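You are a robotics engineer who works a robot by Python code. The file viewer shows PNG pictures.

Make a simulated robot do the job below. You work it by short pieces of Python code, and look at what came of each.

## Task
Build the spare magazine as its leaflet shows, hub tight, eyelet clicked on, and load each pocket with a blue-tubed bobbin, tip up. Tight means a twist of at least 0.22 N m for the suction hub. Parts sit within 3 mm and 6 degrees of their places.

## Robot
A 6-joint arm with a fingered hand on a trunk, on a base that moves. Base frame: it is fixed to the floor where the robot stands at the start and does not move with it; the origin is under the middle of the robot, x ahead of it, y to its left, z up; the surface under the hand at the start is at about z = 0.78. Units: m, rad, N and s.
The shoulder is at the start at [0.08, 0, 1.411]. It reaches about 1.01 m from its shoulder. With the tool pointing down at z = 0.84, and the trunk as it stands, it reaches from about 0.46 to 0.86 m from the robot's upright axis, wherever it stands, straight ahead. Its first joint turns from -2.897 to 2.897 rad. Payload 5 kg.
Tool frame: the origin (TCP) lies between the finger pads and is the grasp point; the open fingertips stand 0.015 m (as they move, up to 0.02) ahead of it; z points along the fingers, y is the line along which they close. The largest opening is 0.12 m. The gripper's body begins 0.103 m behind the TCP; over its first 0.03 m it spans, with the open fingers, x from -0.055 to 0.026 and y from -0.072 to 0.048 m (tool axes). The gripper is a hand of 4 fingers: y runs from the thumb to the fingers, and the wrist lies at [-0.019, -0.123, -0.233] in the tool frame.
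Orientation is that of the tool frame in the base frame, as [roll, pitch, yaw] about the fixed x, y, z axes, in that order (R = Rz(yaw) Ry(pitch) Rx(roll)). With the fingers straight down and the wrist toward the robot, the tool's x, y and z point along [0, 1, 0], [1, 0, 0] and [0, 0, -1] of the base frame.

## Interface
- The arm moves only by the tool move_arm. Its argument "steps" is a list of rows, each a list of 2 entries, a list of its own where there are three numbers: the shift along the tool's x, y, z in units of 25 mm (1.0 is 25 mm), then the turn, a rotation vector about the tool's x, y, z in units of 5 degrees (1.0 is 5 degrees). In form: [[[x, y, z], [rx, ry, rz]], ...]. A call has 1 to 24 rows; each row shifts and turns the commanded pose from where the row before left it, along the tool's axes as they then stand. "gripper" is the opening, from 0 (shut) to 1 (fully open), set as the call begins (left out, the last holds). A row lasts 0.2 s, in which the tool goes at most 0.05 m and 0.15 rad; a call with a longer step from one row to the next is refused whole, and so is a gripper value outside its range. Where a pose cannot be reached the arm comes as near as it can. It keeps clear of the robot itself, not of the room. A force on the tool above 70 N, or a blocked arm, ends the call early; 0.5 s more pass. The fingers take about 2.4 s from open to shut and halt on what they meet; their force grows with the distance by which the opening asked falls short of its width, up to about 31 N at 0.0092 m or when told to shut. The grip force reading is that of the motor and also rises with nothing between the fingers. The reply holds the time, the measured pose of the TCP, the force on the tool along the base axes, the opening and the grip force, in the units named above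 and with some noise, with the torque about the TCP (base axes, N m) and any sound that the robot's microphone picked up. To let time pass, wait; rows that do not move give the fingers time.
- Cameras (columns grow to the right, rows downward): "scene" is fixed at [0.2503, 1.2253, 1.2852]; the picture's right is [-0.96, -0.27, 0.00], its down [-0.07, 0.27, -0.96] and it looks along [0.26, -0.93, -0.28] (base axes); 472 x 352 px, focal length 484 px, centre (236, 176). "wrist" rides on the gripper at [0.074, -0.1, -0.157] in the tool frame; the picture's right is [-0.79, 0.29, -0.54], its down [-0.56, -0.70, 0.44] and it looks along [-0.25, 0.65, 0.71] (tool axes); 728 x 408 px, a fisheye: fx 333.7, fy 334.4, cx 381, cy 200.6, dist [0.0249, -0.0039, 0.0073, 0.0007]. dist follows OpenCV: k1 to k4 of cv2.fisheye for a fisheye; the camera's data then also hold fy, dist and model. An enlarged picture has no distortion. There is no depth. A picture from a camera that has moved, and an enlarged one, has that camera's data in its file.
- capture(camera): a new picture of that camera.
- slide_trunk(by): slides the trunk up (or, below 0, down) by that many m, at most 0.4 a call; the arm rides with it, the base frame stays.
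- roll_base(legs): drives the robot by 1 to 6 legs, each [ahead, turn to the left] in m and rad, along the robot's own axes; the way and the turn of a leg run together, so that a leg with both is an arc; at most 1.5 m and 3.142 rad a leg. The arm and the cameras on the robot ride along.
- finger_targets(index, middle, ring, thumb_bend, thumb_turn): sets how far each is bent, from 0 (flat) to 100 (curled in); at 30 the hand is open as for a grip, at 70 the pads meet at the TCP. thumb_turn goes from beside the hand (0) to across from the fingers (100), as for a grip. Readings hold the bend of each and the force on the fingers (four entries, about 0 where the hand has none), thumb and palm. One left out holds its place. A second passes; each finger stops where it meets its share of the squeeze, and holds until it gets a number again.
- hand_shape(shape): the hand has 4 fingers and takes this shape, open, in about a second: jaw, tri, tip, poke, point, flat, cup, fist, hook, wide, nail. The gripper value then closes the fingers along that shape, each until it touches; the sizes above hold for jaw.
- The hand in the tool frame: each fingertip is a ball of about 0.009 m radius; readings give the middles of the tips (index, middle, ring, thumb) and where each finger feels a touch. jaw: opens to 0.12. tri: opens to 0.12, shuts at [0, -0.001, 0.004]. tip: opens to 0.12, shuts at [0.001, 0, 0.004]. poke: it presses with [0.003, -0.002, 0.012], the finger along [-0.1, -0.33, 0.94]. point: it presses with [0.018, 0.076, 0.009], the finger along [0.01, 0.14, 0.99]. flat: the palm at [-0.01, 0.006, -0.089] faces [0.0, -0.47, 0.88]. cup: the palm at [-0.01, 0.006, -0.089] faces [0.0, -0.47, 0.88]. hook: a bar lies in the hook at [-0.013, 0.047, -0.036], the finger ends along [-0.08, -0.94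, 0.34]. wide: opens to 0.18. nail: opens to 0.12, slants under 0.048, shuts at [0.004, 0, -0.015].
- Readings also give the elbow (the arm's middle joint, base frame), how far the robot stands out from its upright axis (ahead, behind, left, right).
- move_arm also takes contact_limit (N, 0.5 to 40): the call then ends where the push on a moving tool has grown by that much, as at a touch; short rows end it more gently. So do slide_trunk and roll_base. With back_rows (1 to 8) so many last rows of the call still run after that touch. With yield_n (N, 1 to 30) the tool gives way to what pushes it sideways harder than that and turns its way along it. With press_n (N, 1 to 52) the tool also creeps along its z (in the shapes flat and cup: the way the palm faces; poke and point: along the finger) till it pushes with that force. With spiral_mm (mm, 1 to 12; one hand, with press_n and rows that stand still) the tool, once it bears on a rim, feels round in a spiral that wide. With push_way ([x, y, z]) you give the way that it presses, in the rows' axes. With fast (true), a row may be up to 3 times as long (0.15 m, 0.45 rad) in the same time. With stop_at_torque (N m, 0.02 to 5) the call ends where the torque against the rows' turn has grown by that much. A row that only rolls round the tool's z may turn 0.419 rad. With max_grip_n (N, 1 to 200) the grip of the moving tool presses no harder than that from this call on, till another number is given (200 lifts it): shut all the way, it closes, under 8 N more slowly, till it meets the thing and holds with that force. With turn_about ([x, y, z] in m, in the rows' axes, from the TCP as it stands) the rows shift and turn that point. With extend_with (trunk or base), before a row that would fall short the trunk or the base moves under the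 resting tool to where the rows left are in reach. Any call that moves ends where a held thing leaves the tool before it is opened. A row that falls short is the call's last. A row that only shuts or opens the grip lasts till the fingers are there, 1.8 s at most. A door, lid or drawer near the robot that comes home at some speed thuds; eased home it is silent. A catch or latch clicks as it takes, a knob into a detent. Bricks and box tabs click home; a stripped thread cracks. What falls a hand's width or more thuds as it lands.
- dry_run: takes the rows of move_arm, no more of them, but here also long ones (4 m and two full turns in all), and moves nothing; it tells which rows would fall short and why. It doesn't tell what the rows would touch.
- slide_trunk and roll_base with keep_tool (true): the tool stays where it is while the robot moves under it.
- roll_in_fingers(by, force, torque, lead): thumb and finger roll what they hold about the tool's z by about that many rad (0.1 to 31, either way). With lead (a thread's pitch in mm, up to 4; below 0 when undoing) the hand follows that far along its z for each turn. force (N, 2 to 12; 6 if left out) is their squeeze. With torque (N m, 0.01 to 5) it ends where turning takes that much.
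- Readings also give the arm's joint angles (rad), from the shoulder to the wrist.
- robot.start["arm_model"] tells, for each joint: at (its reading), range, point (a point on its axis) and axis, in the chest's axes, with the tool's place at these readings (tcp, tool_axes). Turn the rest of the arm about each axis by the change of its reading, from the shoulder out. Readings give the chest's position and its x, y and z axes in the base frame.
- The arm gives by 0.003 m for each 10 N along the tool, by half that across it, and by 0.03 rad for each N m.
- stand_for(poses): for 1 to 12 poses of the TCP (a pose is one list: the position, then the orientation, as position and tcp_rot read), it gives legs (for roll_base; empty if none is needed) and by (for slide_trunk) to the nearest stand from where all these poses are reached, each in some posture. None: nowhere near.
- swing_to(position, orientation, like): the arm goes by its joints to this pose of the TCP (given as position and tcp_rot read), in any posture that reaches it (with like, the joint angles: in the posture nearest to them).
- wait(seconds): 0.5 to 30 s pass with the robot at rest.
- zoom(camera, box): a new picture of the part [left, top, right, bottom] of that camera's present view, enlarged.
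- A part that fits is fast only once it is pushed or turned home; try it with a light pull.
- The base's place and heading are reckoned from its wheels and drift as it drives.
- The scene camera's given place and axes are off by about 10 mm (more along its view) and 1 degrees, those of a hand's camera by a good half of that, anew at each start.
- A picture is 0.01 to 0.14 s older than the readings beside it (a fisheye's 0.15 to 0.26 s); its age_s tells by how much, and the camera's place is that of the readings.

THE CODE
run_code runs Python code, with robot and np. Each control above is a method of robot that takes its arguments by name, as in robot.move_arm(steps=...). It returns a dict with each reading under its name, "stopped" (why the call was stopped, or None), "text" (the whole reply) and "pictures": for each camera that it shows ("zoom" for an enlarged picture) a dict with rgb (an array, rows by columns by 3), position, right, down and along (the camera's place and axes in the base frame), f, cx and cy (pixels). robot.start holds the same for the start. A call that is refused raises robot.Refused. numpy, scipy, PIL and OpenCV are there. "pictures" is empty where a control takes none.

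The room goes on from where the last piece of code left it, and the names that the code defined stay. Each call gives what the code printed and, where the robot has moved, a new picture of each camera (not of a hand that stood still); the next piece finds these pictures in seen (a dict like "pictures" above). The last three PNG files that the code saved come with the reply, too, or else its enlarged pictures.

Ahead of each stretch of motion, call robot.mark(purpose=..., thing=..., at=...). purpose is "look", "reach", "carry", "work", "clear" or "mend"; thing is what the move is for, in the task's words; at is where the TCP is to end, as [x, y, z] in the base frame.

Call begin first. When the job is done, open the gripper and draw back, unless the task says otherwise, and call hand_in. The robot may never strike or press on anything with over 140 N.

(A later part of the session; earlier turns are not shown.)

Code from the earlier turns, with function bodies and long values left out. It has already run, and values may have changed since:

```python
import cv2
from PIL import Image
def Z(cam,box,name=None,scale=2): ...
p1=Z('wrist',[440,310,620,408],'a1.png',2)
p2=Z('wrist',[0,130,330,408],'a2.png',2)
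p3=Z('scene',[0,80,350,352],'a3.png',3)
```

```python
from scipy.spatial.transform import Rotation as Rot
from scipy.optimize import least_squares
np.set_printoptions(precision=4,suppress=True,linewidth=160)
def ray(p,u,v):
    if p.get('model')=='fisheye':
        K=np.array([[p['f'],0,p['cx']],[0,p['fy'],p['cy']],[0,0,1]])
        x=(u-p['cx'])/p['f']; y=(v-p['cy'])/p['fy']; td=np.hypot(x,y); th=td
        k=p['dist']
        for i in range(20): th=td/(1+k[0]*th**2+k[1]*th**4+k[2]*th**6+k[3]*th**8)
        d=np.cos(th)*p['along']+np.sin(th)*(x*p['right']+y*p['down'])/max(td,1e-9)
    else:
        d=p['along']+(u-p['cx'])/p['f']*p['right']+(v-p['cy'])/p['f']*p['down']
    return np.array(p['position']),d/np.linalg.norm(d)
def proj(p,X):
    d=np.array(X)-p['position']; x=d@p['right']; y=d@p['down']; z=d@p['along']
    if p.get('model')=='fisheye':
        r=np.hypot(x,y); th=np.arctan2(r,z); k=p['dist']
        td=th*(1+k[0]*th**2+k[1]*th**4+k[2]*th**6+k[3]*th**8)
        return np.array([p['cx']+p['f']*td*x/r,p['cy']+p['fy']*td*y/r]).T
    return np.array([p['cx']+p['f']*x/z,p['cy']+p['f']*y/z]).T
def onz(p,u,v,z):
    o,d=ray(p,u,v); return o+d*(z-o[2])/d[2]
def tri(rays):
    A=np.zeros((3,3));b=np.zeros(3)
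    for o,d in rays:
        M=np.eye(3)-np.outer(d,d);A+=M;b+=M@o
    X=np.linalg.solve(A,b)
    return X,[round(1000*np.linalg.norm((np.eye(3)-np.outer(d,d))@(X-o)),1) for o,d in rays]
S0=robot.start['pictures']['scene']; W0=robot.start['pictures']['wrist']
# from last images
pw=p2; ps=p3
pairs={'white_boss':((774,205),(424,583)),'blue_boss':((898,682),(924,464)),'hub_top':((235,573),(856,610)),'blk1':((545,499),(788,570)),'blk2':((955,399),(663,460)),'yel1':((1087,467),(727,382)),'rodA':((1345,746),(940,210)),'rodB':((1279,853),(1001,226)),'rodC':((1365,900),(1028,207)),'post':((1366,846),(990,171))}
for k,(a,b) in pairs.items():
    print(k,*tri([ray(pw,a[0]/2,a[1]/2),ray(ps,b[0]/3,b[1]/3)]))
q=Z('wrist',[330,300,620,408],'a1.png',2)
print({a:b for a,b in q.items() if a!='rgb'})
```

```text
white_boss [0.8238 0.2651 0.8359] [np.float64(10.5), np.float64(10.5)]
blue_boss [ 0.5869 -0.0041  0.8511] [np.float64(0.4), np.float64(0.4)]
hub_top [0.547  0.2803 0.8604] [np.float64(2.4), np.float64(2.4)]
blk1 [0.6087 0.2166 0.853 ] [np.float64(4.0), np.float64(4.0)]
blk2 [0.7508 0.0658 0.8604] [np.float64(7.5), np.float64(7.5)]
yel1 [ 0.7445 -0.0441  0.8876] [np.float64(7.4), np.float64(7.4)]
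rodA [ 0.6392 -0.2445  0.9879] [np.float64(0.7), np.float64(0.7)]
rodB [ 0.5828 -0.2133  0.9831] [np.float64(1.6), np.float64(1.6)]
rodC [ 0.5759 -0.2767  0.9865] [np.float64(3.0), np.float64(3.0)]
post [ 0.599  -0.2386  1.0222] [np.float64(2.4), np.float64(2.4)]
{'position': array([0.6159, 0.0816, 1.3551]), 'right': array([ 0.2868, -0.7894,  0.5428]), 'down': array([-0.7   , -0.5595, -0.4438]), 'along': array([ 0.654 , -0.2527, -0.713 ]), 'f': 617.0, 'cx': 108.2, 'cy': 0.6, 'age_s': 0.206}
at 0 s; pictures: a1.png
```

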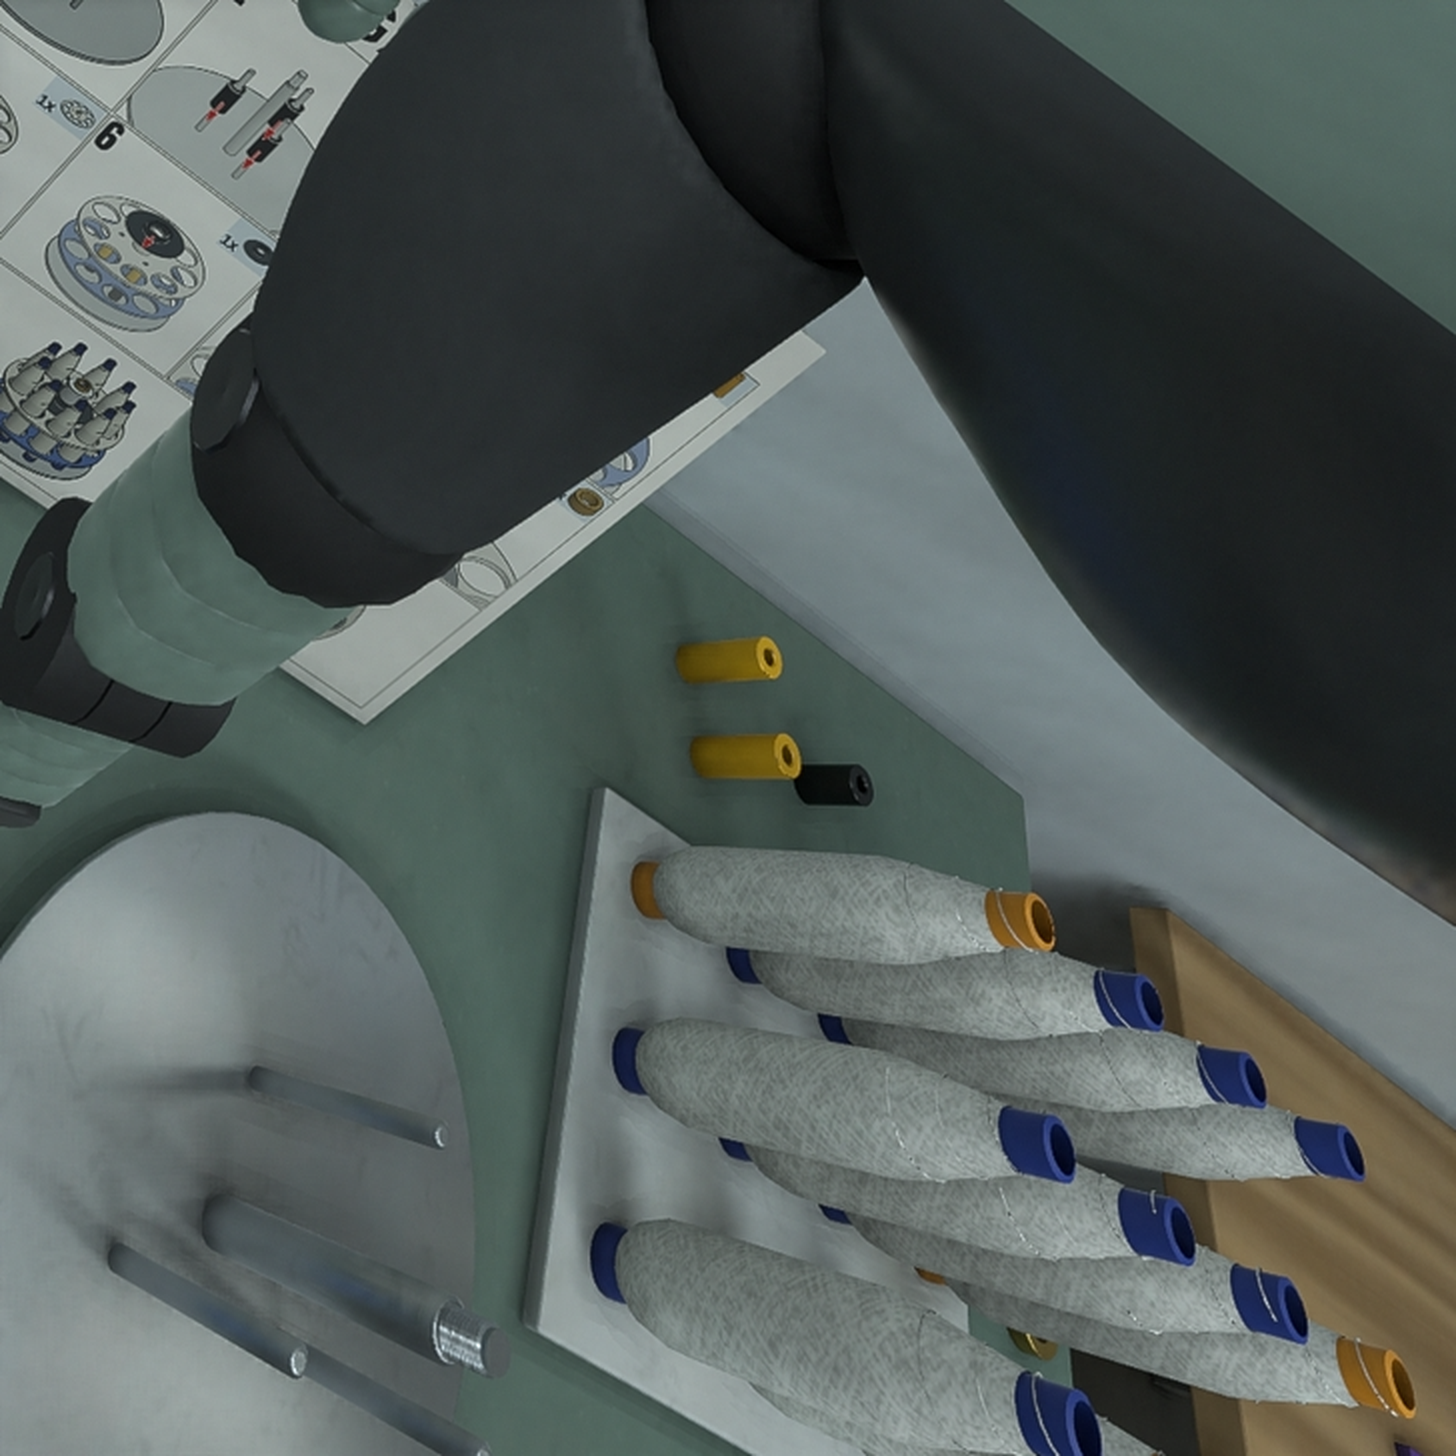

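```python
import pickle,os
def meta(p): return {a:b for a,b in p.items() if a!='rgb'}
def zoom_px(cam,c,half):
    Wd,Hd=(728,408) if cam=='wrist' else (472,352)
    hx=half if cam=='wrist' else half*472/352
    box=[max(0,c[0]-hx),max(0,c[1]-half),min(Wd,c[0]+hx),min(Hd,c[1]+half)]
    return robot.zoom(camera=cam,box=[float(round(b)) for b in box])['pictures']['zoom']
def ortho(p,c,z,half,res):
    # top view: image up=+x, image left=+y
    n=int(round(2*half/res)); a=(np.arange(n)-(n-1)/2)*res
    X=c[0]-a[:,None]+0*a[None,:]; Y=c[1]-a[None,:]+0*a[:,None]
    P=np.stack([X,Y,np.full_like(X,z)],-1).reshape(-1,3)
    uv=proj(p,P).reshape(n,n,2).astype(np.float32)
    return cv2.remap(p['rgb'],uv[...,0]-PXO,uv[...,1]-PXO,cv2.INTER_CUBIC)
PXO=0.5
def save(name,im,scale=1):
    im=Image.fromarray(im)
    if scale!=1: im=im.resize((int(im.width*scale),int(im.height*scale)),Image.LANCZOS)
    im.save(name)
Zs={}
Zs['w_white']=zoom_px('wrist',(152,206),75)
Zs['w_blue']=zoom_px('wrist',(220,372),70)
Zs['s_white']=zoom_px('scene',(108,240),46)
Zs['s_blue']=zoom_px('scene',(238,207),38)
a=ortho(Zs['w_white'],onz(W0,152,206,0.785),0.785,0.14,0.0004)
b=ortho(Zs['s_white'],onz(S0,108,240,0.785),0.785,0.14,0.0004)
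c=ortho(Zs['w_blue'],onz(pw,449,341,0.81),0.785,0.14,0.0004)
d=ortho(Zs['s_blue'],onz(S0,238,207,0.785),0.785,0.14,0.0004)
print(onz(W0,152,206,0.785),onz(S0,108,240,0.785),onz(pw,449,341,0.81),onz(S0,238,207,0.785))
save('a1.png',np.vstack([np.hstack([a,b]),np.hstack([c,d])]))
h=zoom_px('scene',(185,32),36); save('a2.png',h['rgb'],3); Zs['s_hand']=h
```

```text
[0.8173 0.2651 0.785 ] [0.8747 0.2086 0.785 ] [ 0.5842 -0.0112  0.81  ] [ 0.6199 -0.1228  0.785 ]
at 0 s; pictures: a1.png, a2.png
```

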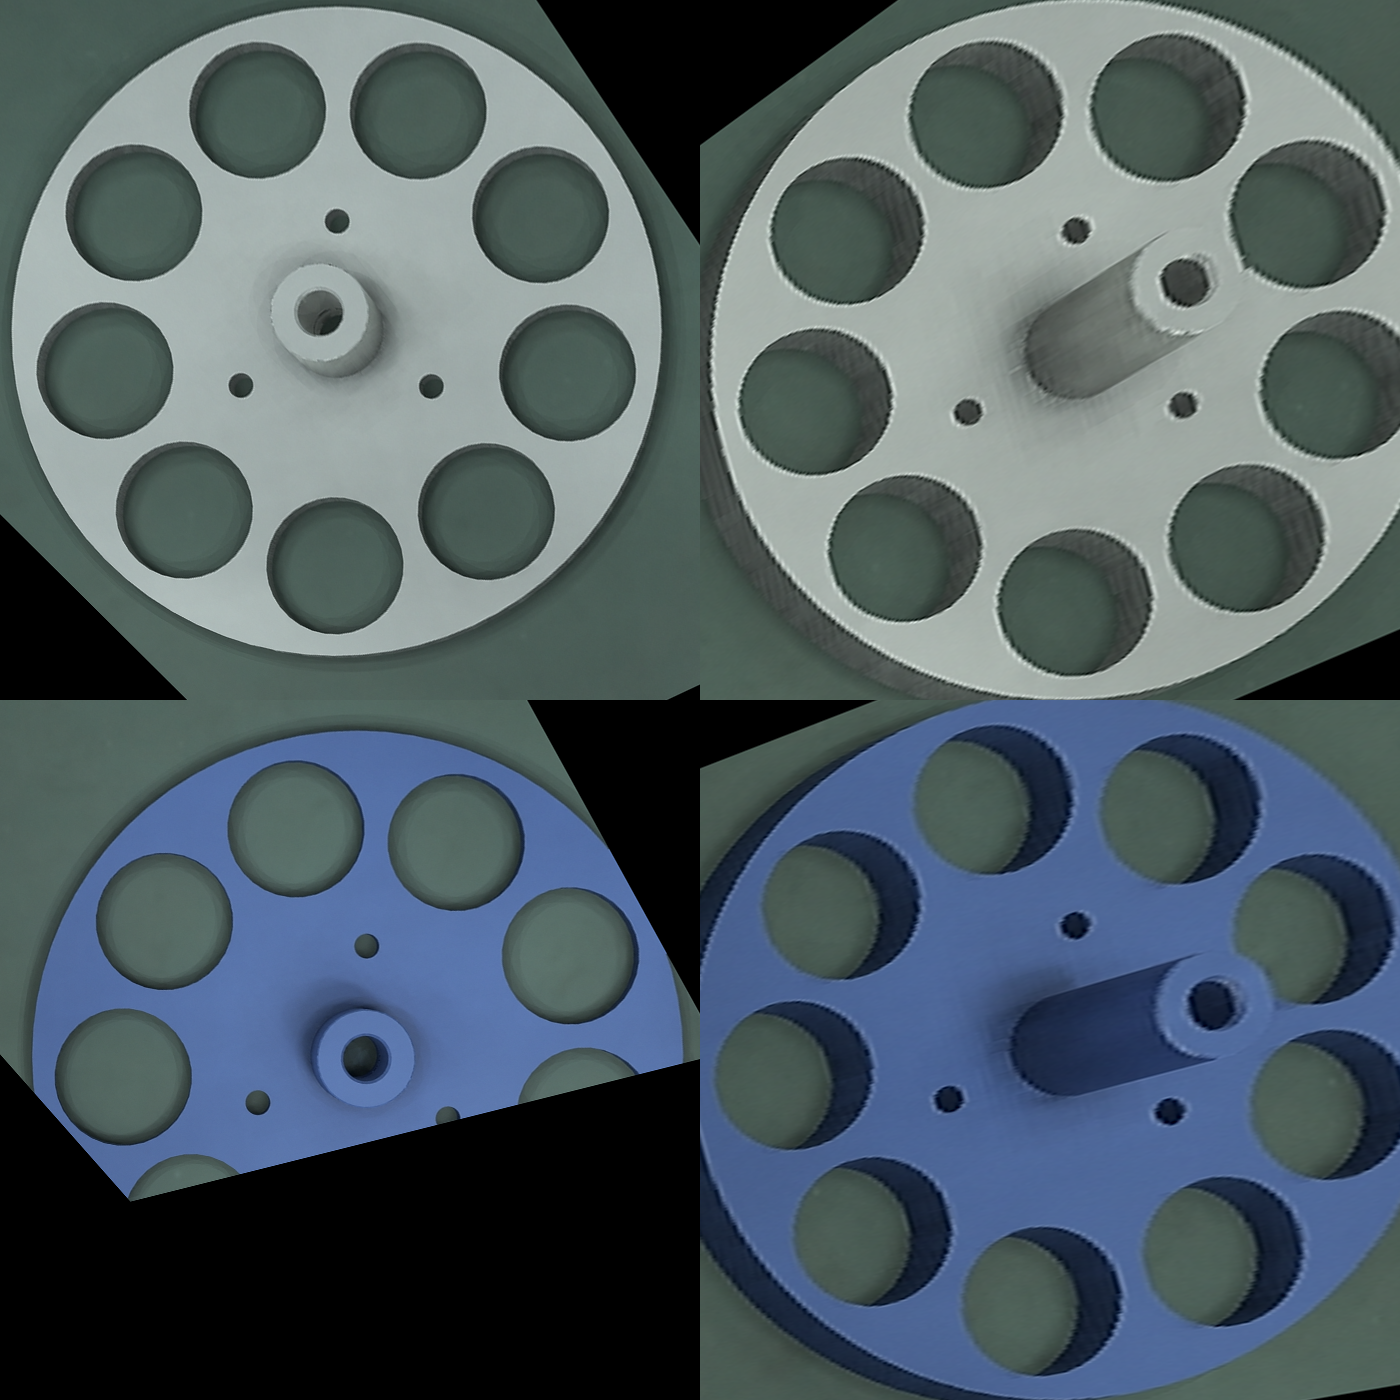

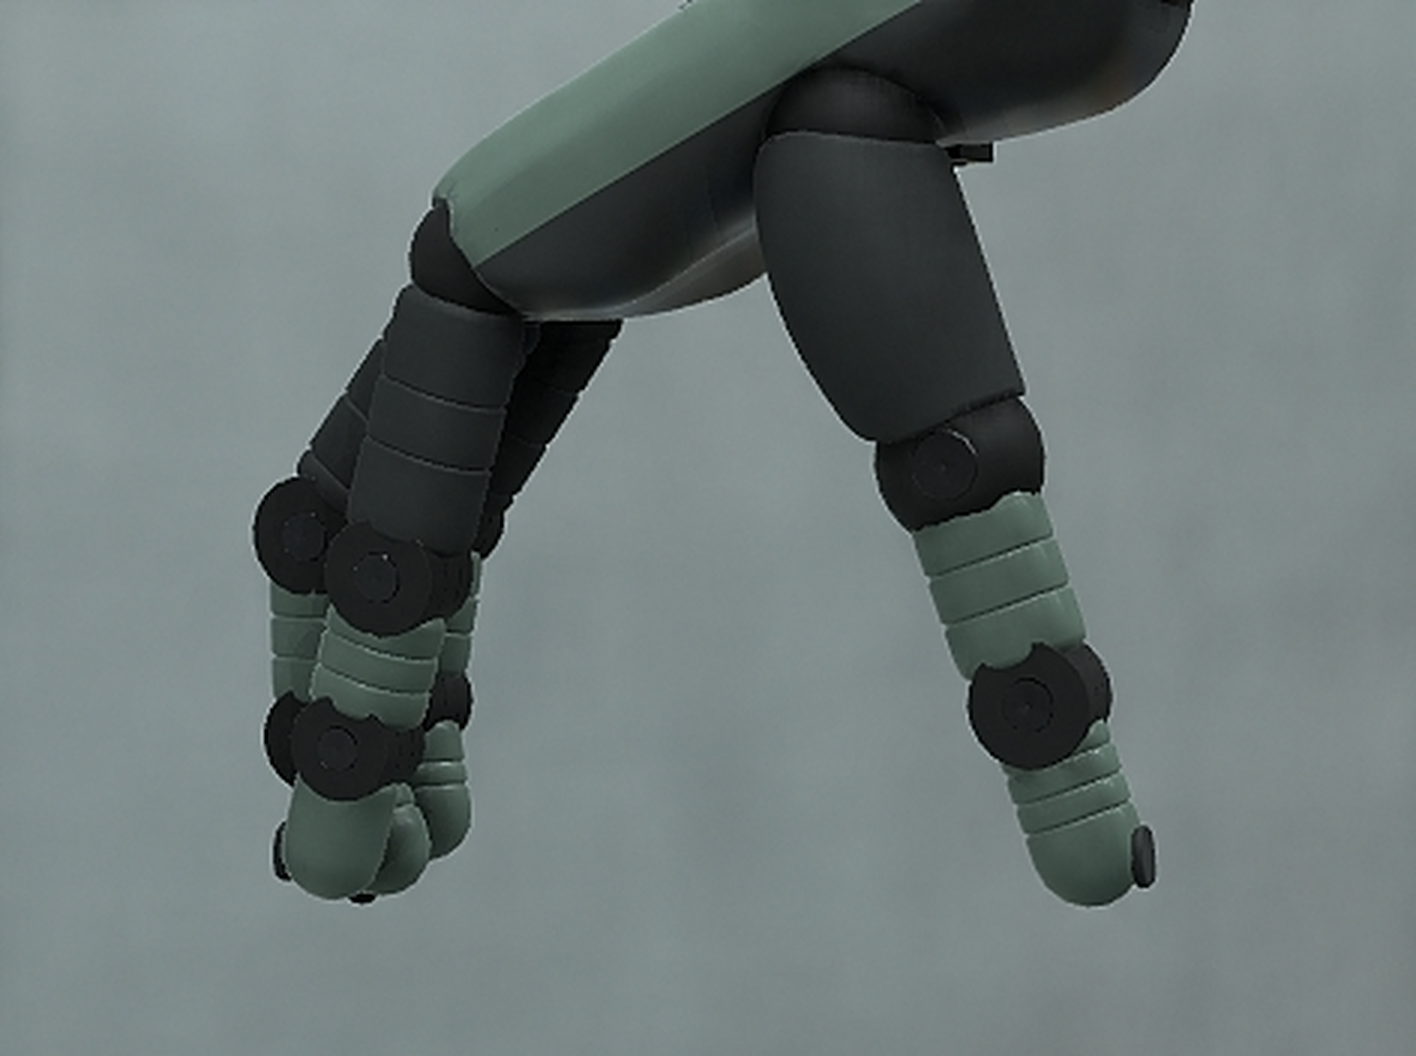

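```python
from scipy.ndimage import map_coordinates,gaussian_filter,gaussian_filter1d
from scipy.optimize import minimize
def sample(p,P,sm=0.6):
    if '_g' not in p: p['_g']=gaussian_filter(np.sqrt(p['rgb'].astype(np.float32)*255),(sm,sm,0))
    uv=proj(p,P.reshape(-1,3))
    out=np.stack([map_coordinates(p['_g'][...,k],[uv[:,1]-PXO,uv[:,0]-PXO],order=1,cval=np.nan) for k in range(3)],-1)
    return out.reshape(P.shape[:-1]+(3,))
def fitc(p,c,z,r,w=0.002,pol=0,N=72,arc=None,rw=None,tol=None):
    # horizontal circle; pol=+1: brighter outside; -1: brighter inside; 0: any colour edge
    c=np.array(c[:2],float)
    ang=np.linspace(0,2*np.pi,N,endpoint=False) if arc is None else np.radians(np.linspace(arc[0],arc[1],N))
    U=np.stack([np.cos(ang),np.sin(ang)],-1)
    px=np.linalg.norm(np.r_[c,z]-p['position'])/p['f']*0.8
    def prof(c,r,w):
        st=max(px/3,w/60); t=np.arange(-w,w+1e-9,st)
        P=c[None,None]+U[:,None]*(r+t)[None,:,None]
        I=sample(p,np.concatenate([P,np.full(P.shape[:2]+(1,),z)],-1))
        G=np.gradient(I,axis=1)
        g=np.linalg.norm(G,axis=-1) if pol==0 else np.maximum(pol*G.sum(-1),0)
        return t,np.nan_to_num(g)
    rw=w/2 if rw is None else rw
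    t,g=prof(c,r,w*1.5+rw)
    g=np.sqrt(g); best=(-1,)
    st=max(px*0.7,w/14)
    for dr in np.arange(-rw,rw+1e-9,st):
        if r+dr<=0.0005: continue
        d=np.stack(np.meshgrid(np.arange(-w,w+1e-9,st),np.arange(-w,w+1e-9,st)),-1).reshape(-1,2)
        idx=np.clip(np.round((d@U.T+dr-t[0])/(t[1]-t[0])).astype(int),0,len(t)-1)
        sc=g[np.arange(N)[None],idx].sum(1); i=sc.argmax()
        if sc[i]>best[0]: best=(sc[i],d[i],dr)
    c=c+best[1]; r=r+best[2]
    for it in range(2):
        ww=tol or max(3*px,0.0004)
        t,g=prof(c,r,ww); g=gaussian_filter1d(g,1.0,axis=1)
        i=np.clip(g.argmax(1),1,len(t)-2); a,b,cc=[g[np.arange(N),i+k] for k in(-1,0,1)]
        off=np.clip(0.5*(a-cc)/np.minimum(a-2*b+cc,-1e-9),-1,1)
        rr=r+t[i]+off*(t[1]-t[0]); ok=(g.argmax(1)>0)&(g.argmax(1)<len(t)-1)&(b>0.15*np.median(b))&(b>1e-3)
        E=c+U*rr[:,None]
        if ok.sum()<8: return None
        f=least_squares(lambda x:(np.linalg.norm(E[ok]-x[:2],axis=1)-x[2])/px,np.r_[c,r],loss='cauchy',f_scale=0.5,x_scale=0.001)
        c=f.x[:2]; r=f.x[2]
    e=np.abs(np.linalg.norm(E-c,axis=1)-r); ok&=e<max(2.5*np.median(e[ok]),0.5*px)
    uv=proj(p,np.c_[E[ok],np.full(ok.sum(),z)])
    return dict(c=c,z=z,r=r,uv=uv,rms=float(np.sqrt(np.mean(e[ok]**2))),n=int(ok.sum()),p=p)
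def overlay(p,fits,scale=2):
    im=cv2.resize(p['rgb'],None,fx=scale,fy=scale,interpolation=cv2.INTER_CUBIC)
    for f in fits:
        if f is None: continue
        for u,v in f['uv']: cv2.circle(im,(int(u*scale),int(v*scale)),1,(255,0,0),-1)
    return im
def o2w(c,half,res,u,v):
    n=int(round(2*half/res)); return np.array([c[0]-(v-(n-1)/2)*res,c[1]-(u-(n-1)/2)*res])
def fit_disc(p,c,a0,z,k):
    # a0: angle of a rod hole; k: scale
    out={}
    for i in range(3):
        a=a0+i*2*np.pi/3; out['h%d'%i]=fitc(p,c+0.044*k*np.array([np.cos(a),np.sin(a)]),z,0.0048*k,w=0.003,pol=1,rw=0.0006,N=36)
    for i in range(9):
        a=a0+(i+0.5)*2*np.pi/9; out['p%d'%i]=fitc(p,c+0.094*k*np.array([np.cos(a),np.sin(a)]),z,0.0272*k,w=0.004,pol=0,rw=0.0008)
    return out
cw=o2w([0.8173,0.2651],0.14,0.0004,336,331); cws=o2w([0.8747,0.2086],0.14,0.0004,376,349)
cb=o2w([0.5842,-0.0112],0.14,0.0004,357,356); cbs=o2w([0.6199,-0.1228],0.14,0.0004,364,346)
F={}
F['white','w']=fit_disc(Zs['w_white'],cw,-0.01,0.785,1)
F['white','s']=fit_disc(Zs['s_white'],cws,0.01,0.785,1.11)
F['blue','w']=fit_disc(Zs['w_blue'],cb,-0.08,0.785,1)
F['blue','s']=fit_disc(Zs['s_blue'],cbs,-0.08,0.785,1.11)
for k,v in F.items():
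    print(k,[(n,round(f['r']*1000,2),round(f['rms']*1000,2),f['n']) if f else None for n,f in v.items()])
save('a1.png',np.hstack([overlay(Zs['w_white'],F['white','w'].values(),1),overlay(Zs['w_blue'],F['blue','w'].values(),1)]))
save('a2.png',np.vstack([overlay(Zs['s_white'],F['white','s'].values(),2),overlay(Zs['s_blue'],F['blue','s'].values(),2)]))
```

```text
('white', 'w') [('h0', np.float64(4.86), 0.05, 36), ('h1', np.float64(4.88), 0.04, 36), ('h2', np.float64(4.86), 0.05, 36), ('p0', np.float64(27.26), 0.08, 72), ('p1', np.float64(27.26), 0.06, 72), ('p2', np.float64(27.29), 0.07, 72), ('p3', np.float64(27.32), 0.05, 72), ('p4', np.float64(27.33), 0.06, 72), ('p5', np.float64(27.32), 0.05, 72), ('p6', np.float64(27.28), 0.07, 72), ('p7', np.float64(27.26), 0.07, 72), ('p8', np.float64(27.24), 0.09, 72)]
('white', 's') [('h0', np.float64(5.28), 0.16, 27), ('h1', np.float64(5.36), 0.15, 31), ('h2', np.float64(5.25), 0.16, 27), ('p0', np.float64(29.9), 0.57, 67), ('p1', np.float64(29.5), 0.32, 45), ('p2', np.float64(29.52), 0.39, 52), ('p3', np.float64(30.21), 0.57, 67), ('p4', np.float64(29.73), 0.43, 54), ('p5', np.float64(30.07), 0.59, 65), ('p6', np.float64(30.08), 0.52, 57), ('p7', np.float64(29.75), 0.43, 48), ('p8', np.float64(29.79), 0.41, 54)]
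('blue', 'w') [('h0', np.float64(4.92), 0.03, 36), ('h1', np.float64(4.93), 0.02, 36), ('h2', np.float64(4.91), 0.02, 20), ('p0', np.float64(27.37), 0.05, 72), ('p1', np.float64(27.39), 0.05, 72), ('p2', np.float64(27.4), 0.04, 72), ('p3', np.float64(27.46), 0.04, 22), None, None, ('p6', np.float64(27.43), 0.06, 27), ('p7', np.float64(27.38), 0.05, 72), ('p8', np.float64(27.36), 0.04, 72)]
('blue', 's') [('h0', np.float64(5.38), 0.17, 27), ('h1', np.float64(5.43), 0.18, 31), ('h2', np.float64(5.37), 0.18, 30), ('p0', np.float64(30.04), 0.42, 48), ('p1', np.float64(29.8), 0.34, 45), ('p2', np.float64(29.83), 0.38, 46), ('p3', np.float64(29.87), 0.38, 46), ('p4', np.float64(29.98), 0.38, 47), ('p5', np.float64(30.11), 0.41, 46), ('p6', np.float64(30.2), 0.48, 46), ('p7', np.float64(30.44), 0.44, 43), ('p8', np.float64(29.98), 0.38, 40)]
at 0 s; pictures: a1.png, a2.png
```

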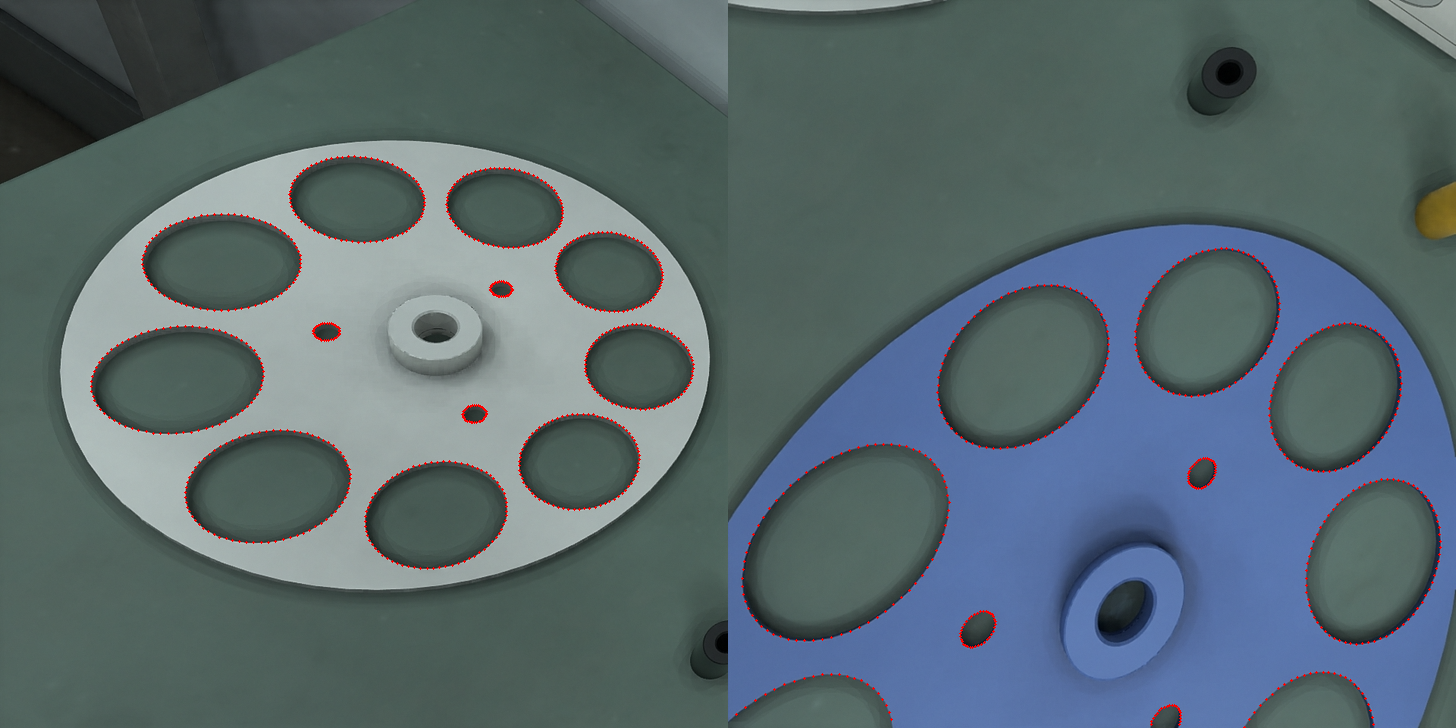

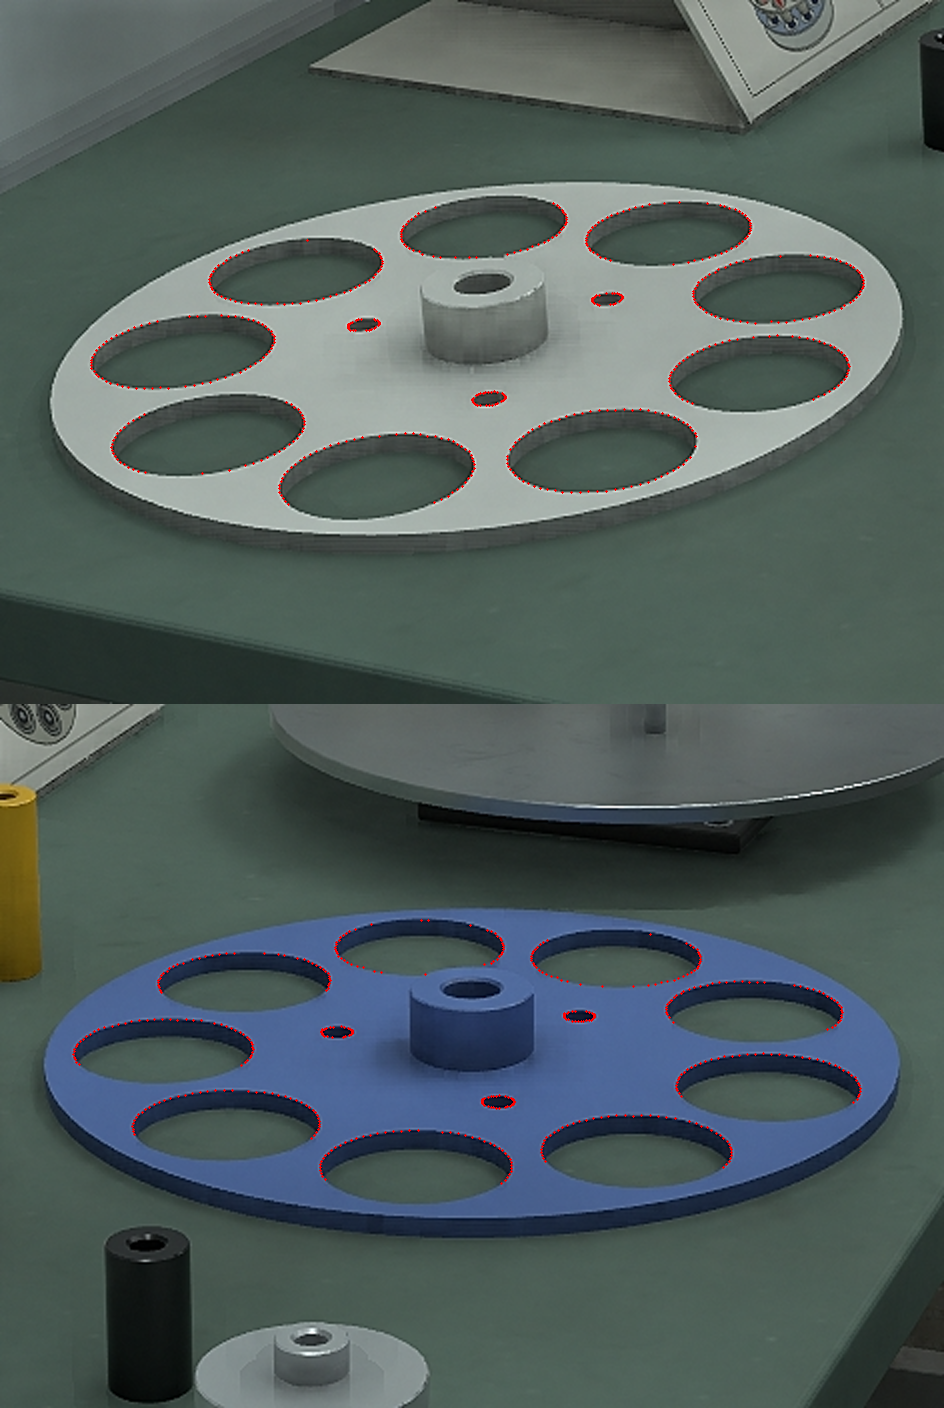

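```python
class BA:
    def __init__(s): s.v={}; s.pr={}; s.obs=[]
    def var(s,n,val,sig=None,mean=None):
        if n not in s.v: s.v[n]=np.atleast_1d(np.array(val,float))
        if sig is not None: s.pr[n]=(np.atleast_1d(np.array(val if mean is None else mean,float)),np.atleast_1d(np.array(sig,float)))
    def cam(s,p,V=None):
        V=V or s.v
        m=p.get('raw',p)
        Rm=np.stack([m['right'],m['down'],m['along']],1); u,_,vt=np.linalg.svd(Rm); Rm=u@vt
        d=V['dS'] if m['cam']=='s' else V['dW']
        pos=m['position']+Rm@d[:3]; Rm=Rm@Rot.from_rotvec(d[3:]).as_matrix()
        if m['cam']=='w' and m.get('view') in V:
            e=V[m['view']]; pos=pos+e[:3]; Rm=Rot.from_rotvec(e[3:]).as_matrix()@Rm
        if m['cam']=='w' and m.get('stand') in V:
            e=V[m['stand']]; Q=Rot.from_rotvec([0,0,e[2]]).as_matrix(); pos=Q@pos+np.r_[e[:2],0]; Rm=Q@Rm
        q=dict(p); q['raw']=meta(m) if 'raw' not in p else m; q.update(position=pos,right=Rm[:,0],down=Rm[:,1],along=Rm[:,2])
        return q
    def res1(s,o,V):
        if o['t']=='fn': return np.atleast_1d(o['fn'](V))
        q=s.cam(o['p'],V)
        if o['t']=='pt':
            X=o['fn'](V); oo,d=ray(q,*o['uv']); w=X-oo; e=w-d*(w@d)
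            a=np.cross(d,[0.3,0.2,1]); a/=np.linalg.norm(a); return np.array([e@a,e@np.cross(d,a)])/o['sig']
        if o['t']=='circ':
            c,z,r=o['fn'](V); uv=o['uv']
            D=q['along']+((uv[:,:1]-q['cx'])*q['right']+(uv[:,1:]-q['cy'])*q['down'])/q['f']
            P=q['position']+D*((z-q['position'][2])/D[:,2:]); w=P[:,:2]-c; n=np.linalg.norm(w,axis=1)
            t=np.c_[-w[:,1],w[:,0],0*n]/n[:,None]; m=np.cross(D,t); m/=np.linalg.norm(m,axis=1)[:,None]
            k=np.abs((m[:,:2]*w).sum(1)/n)
            return (n-r)*k/o['sig']
    def add_c(s,f,fn,sig=0.0002,name=''):
        if f is None: return
        uv=f['uv'][np.linspace(0,len(f['uv'])-1,min(12,len(f['uv']))).round().astype(int)]
        s.obs.append(dict(t='circ',p={k:v for k,v in f['p'].items() if k not in('rgb','_g')},uv=uv,fn=fn,sig=sig*np.sqrt(len(uv)/3),name=name))
    def add_p(s,p,uv,fn,sig=0.0005,name=''):
        s.obs.append(dict(t='pt',p={k:v for k,v in p.items() if k not in('rgb','_g')},uv=np.array(uv,float),fn=fn,sig=sig,name=name))
    def solve(s,iters=6,fixed=()):
        class Rec(dict):
            def __getitem__(d,k): d.used.add(k); return dict.__getitem__(d,k)
        names=[n for n in s.v if n not in fixed]; off=np.cumsum([0]+[len(s.v[n]) for n in names]); ix={n:off[i] for i,n in enumerate(names)}; N=off[-1]
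        for it in range(iters):
            H=np.eye(N)*1e-3; g=np.zeros(N); tot=0
            for n,(m,sg) in s.pr.items():
                if n in ix:
                    i=np.arange(ix[n],ix[n]+len(m)); H[i,i]+=1/sg**2; g[i]+=(s.v[n]-m)/sg**2
            for o in s.obs:
                V=Rec(s.v); V.used=set(); r=s.res1(o,V); cols=[]; J=[]
                for n in list(V.used):
                    if n not in ix: continue
                    for k in range(len(s.v[n])):
                        V2=dict(s.v); x=s.v[n].copy(); x[k]+=1e-6; V2[n]=x
                        J.append((s.res1(o,V2)-r)/1e-6); cols.append(ix[n]+k)
                o['chi']=float(np.sqrt(r@r))
                if not cols: continue
                J=np.array(J); w=1/(1+r@r/12) if it>1 or iters<4 else 1
                H[np.ix_(cols,cols)]+=w*J@J.T; g[cols]+=w*J@r; tot+=w*r@r
            dx=-np.linalg.solve(H,g)
            for n in names: s.v[n]=s.v[n]+dx[ix[n]:ix[n]+len(s.v[n])]
        C=np.sqrt(np.diag(np.linalg.inv(H))); s.sd={n:C[ix[n]:ix[n]+len(s.v[n])] for n in names}
        print('chi2',round(tot,1),'nobs',len(s.obs),'worst',[(o['name'],round(o['chi'],1)) for o in sorted(s.obs,key=lambda o:-o['chi'])[:6]])
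    def show(s,*ns):
        for n in ns or s.v: print(n,s.v[n],'+-',s.sd.get(n))
ba=BA()
ba.var('dS',np.zeros(6),[0.01,0.01,0.02,0.017,0.017,0.017]); ba.var('dW',np.zeros(6),[0.005,0.005,0.008,0.009,0.009,0.009])
for k,p in list(Zs.items())+[('w',pw),('s',ps),('w',q),('w',W0),('s',S0)]: p['cam']=k[0]; p['view']='v0'
ba.var('v0',np.zeros(6),[3e-4]*3+[6e-4]*3)
ba.var('white',[0.82,0.27,-0.01]); ba.var('blue',[0.58,-0.014,-0.08]); ba.var('zd',[0.786],[0.02]); ba.var('disc',[0.044,0.0048,0.094,0.027])
def dfn(d,n,zn='zd'):
    i=int(n[1:])
    def fn(V):
        x=V[d]; g=V['disc']
        a,R,r=(x[2]+i*2*np.pi/3,g[0],g[1]) if n[0]=='h' else (x[2]+(i+0.5)*2*np.pi/9,g[2],g[3])
        return x[:2]+R*np.array([np.cos(a),np.sin(a)]),V[zn][0],r
    return fn
for (d,c),v in F.items():
    for n,f in v.items(): ba.add_c(f,dfn(d,n),0.0002 if c=='w' else 0.0003,d+c+n)
def toolR(r): return Rot.from_euler('xyz',r['tcp_rot']).as_matrix()
R0=toolR(robot.start); P0=np.array(robot.start['position']); ft=np.array(robot.start['fingertips'])
ba.add_p(Zs['s_hand'],(1092/3,860/3),lambda V:P0+R0@ft[3],0.002,'thumb_s')
ba.add_p(Zs['s_hand'],(338/3,853/3),lambda V:P0+R0@ft[0],0.002,'index_s')
for k,(a,b) in pairs.items():
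    ba.var(k,tri([ray(pw,a[0]/2,a[1]/2),ray(ps,b[0]/3,b[1]/3)])[0])
    ba.add_p(pw,np.array(a)/2,lambda V,k=k:V[k],0.001,k+'w'); ba.add_p(ps,np.array(b)/3,lambda V,k=k:V[k],0.001,k+'s')
ba.solve(); ba.show()
Zs['s_bob']=zoom_px('scene',(250,118),30); Zs['s_base']=zoom_px('scene',(254,153),33); Zs['w_tips']=zoom_px('wrist',(365,290),118)
Zs['s_bob']['cam']='s';Zs['s_base']['cam']='s';Zs['w_tips']['cam']='w';Zs['w_tips']['view']='v0'
save('a1.png',Zs['s_bob']['rgb'],3);save('a2.png',Zs['s_base']['rgb'],3)
im=cv2.resize(Zs['w_tips']['rgb'],None,fx=2,fy=2,interpolation=cv2.INTER_CUBIC); qq=ba.cam(Zs['w_tips'])
for t in ft:
    X=P0+R0@t; u=proj(qq,X)*2; cv2.circle(im,(int(u[0]),int(u[1])),int(2*0.009*qq['f']/((X-qq['position'])@qq['along'])),(255,0,0),1)
save('a3.png',im)
```

```text
chi2 578.2 nobs 68 worst [('bluewp6', 150.4), ('bluewp7', 127.0), ('bluewp3', 111.1), ('whitewp4', 108.6), ('whitewp3', 106.1), ('bluewp2', 104.2)]
dS [ 0.0003  0.0129  0.0433 -0.0108  0.0041  0.0065] +- [0.0073 0.0065 0.0154 0.0046 0.0058 0.0038]
dW [-0.0021 -0.0014 -0.0001 -0.0006 -0.0014 -0.0023] +- [0.0047 0.0035 0.0038 0.0057 0.0067 0.0064]
v0 [ 0.  0. -0. -0.  0.  0.] +- [0.0003 0.0003 0.0003 0.0006 0.0006 0.0006]
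white [0.8177 0.2672 0.0003] +- [0.0044 0.006  0.0099]
blue [ 0.5832 -0.0086 -0.0744] +- [0.0034 0.0067 0.0155]
zd [0.8027] +- [0.006]
disc [0.0419 0.0025 0.0895 0.0258] +- [0.0009 0.0006 0.0013 0.0005]
white_boss [0.8174 0.2673 0.822 ] +- [0.0044 0.006  0.0059]
blue_boss [ 0.5839 -0.0069  0.824 ] +- [0.0034 0.0066 0.0059]
hub_top [0.5417 0.2879 0.8442] +- [0.0038 0.0062 0.0055]
blk1 [0.6038 0.2221 0.8346] +- [0.0035 0.006  0.0056]
blk2 [0.7486 0.0649 0.8371] +- [0.0037 0.0061 0.0057]
yel1 [ 0.7445 -0.0514  0.8587] +- [0.0037 0.0069 0.0056]
rodA [ 0.6414 -0.2782  0.9474] +- [0.0037 0.0099 0.0047]
rodB [ 0.5815 -0.2401  0.9451] +- [0.0036 0.009  0.0046]
rodC [ 0.5749 -0.3113  0.9466] +- [0.0038 0.0103 0.0047]
post [ 0.5993 -0.2735  0.9823] +- [0.0036 0.0097 0.0042]
at 0 s; pictures: a1.png, a2.png, a3.png
```

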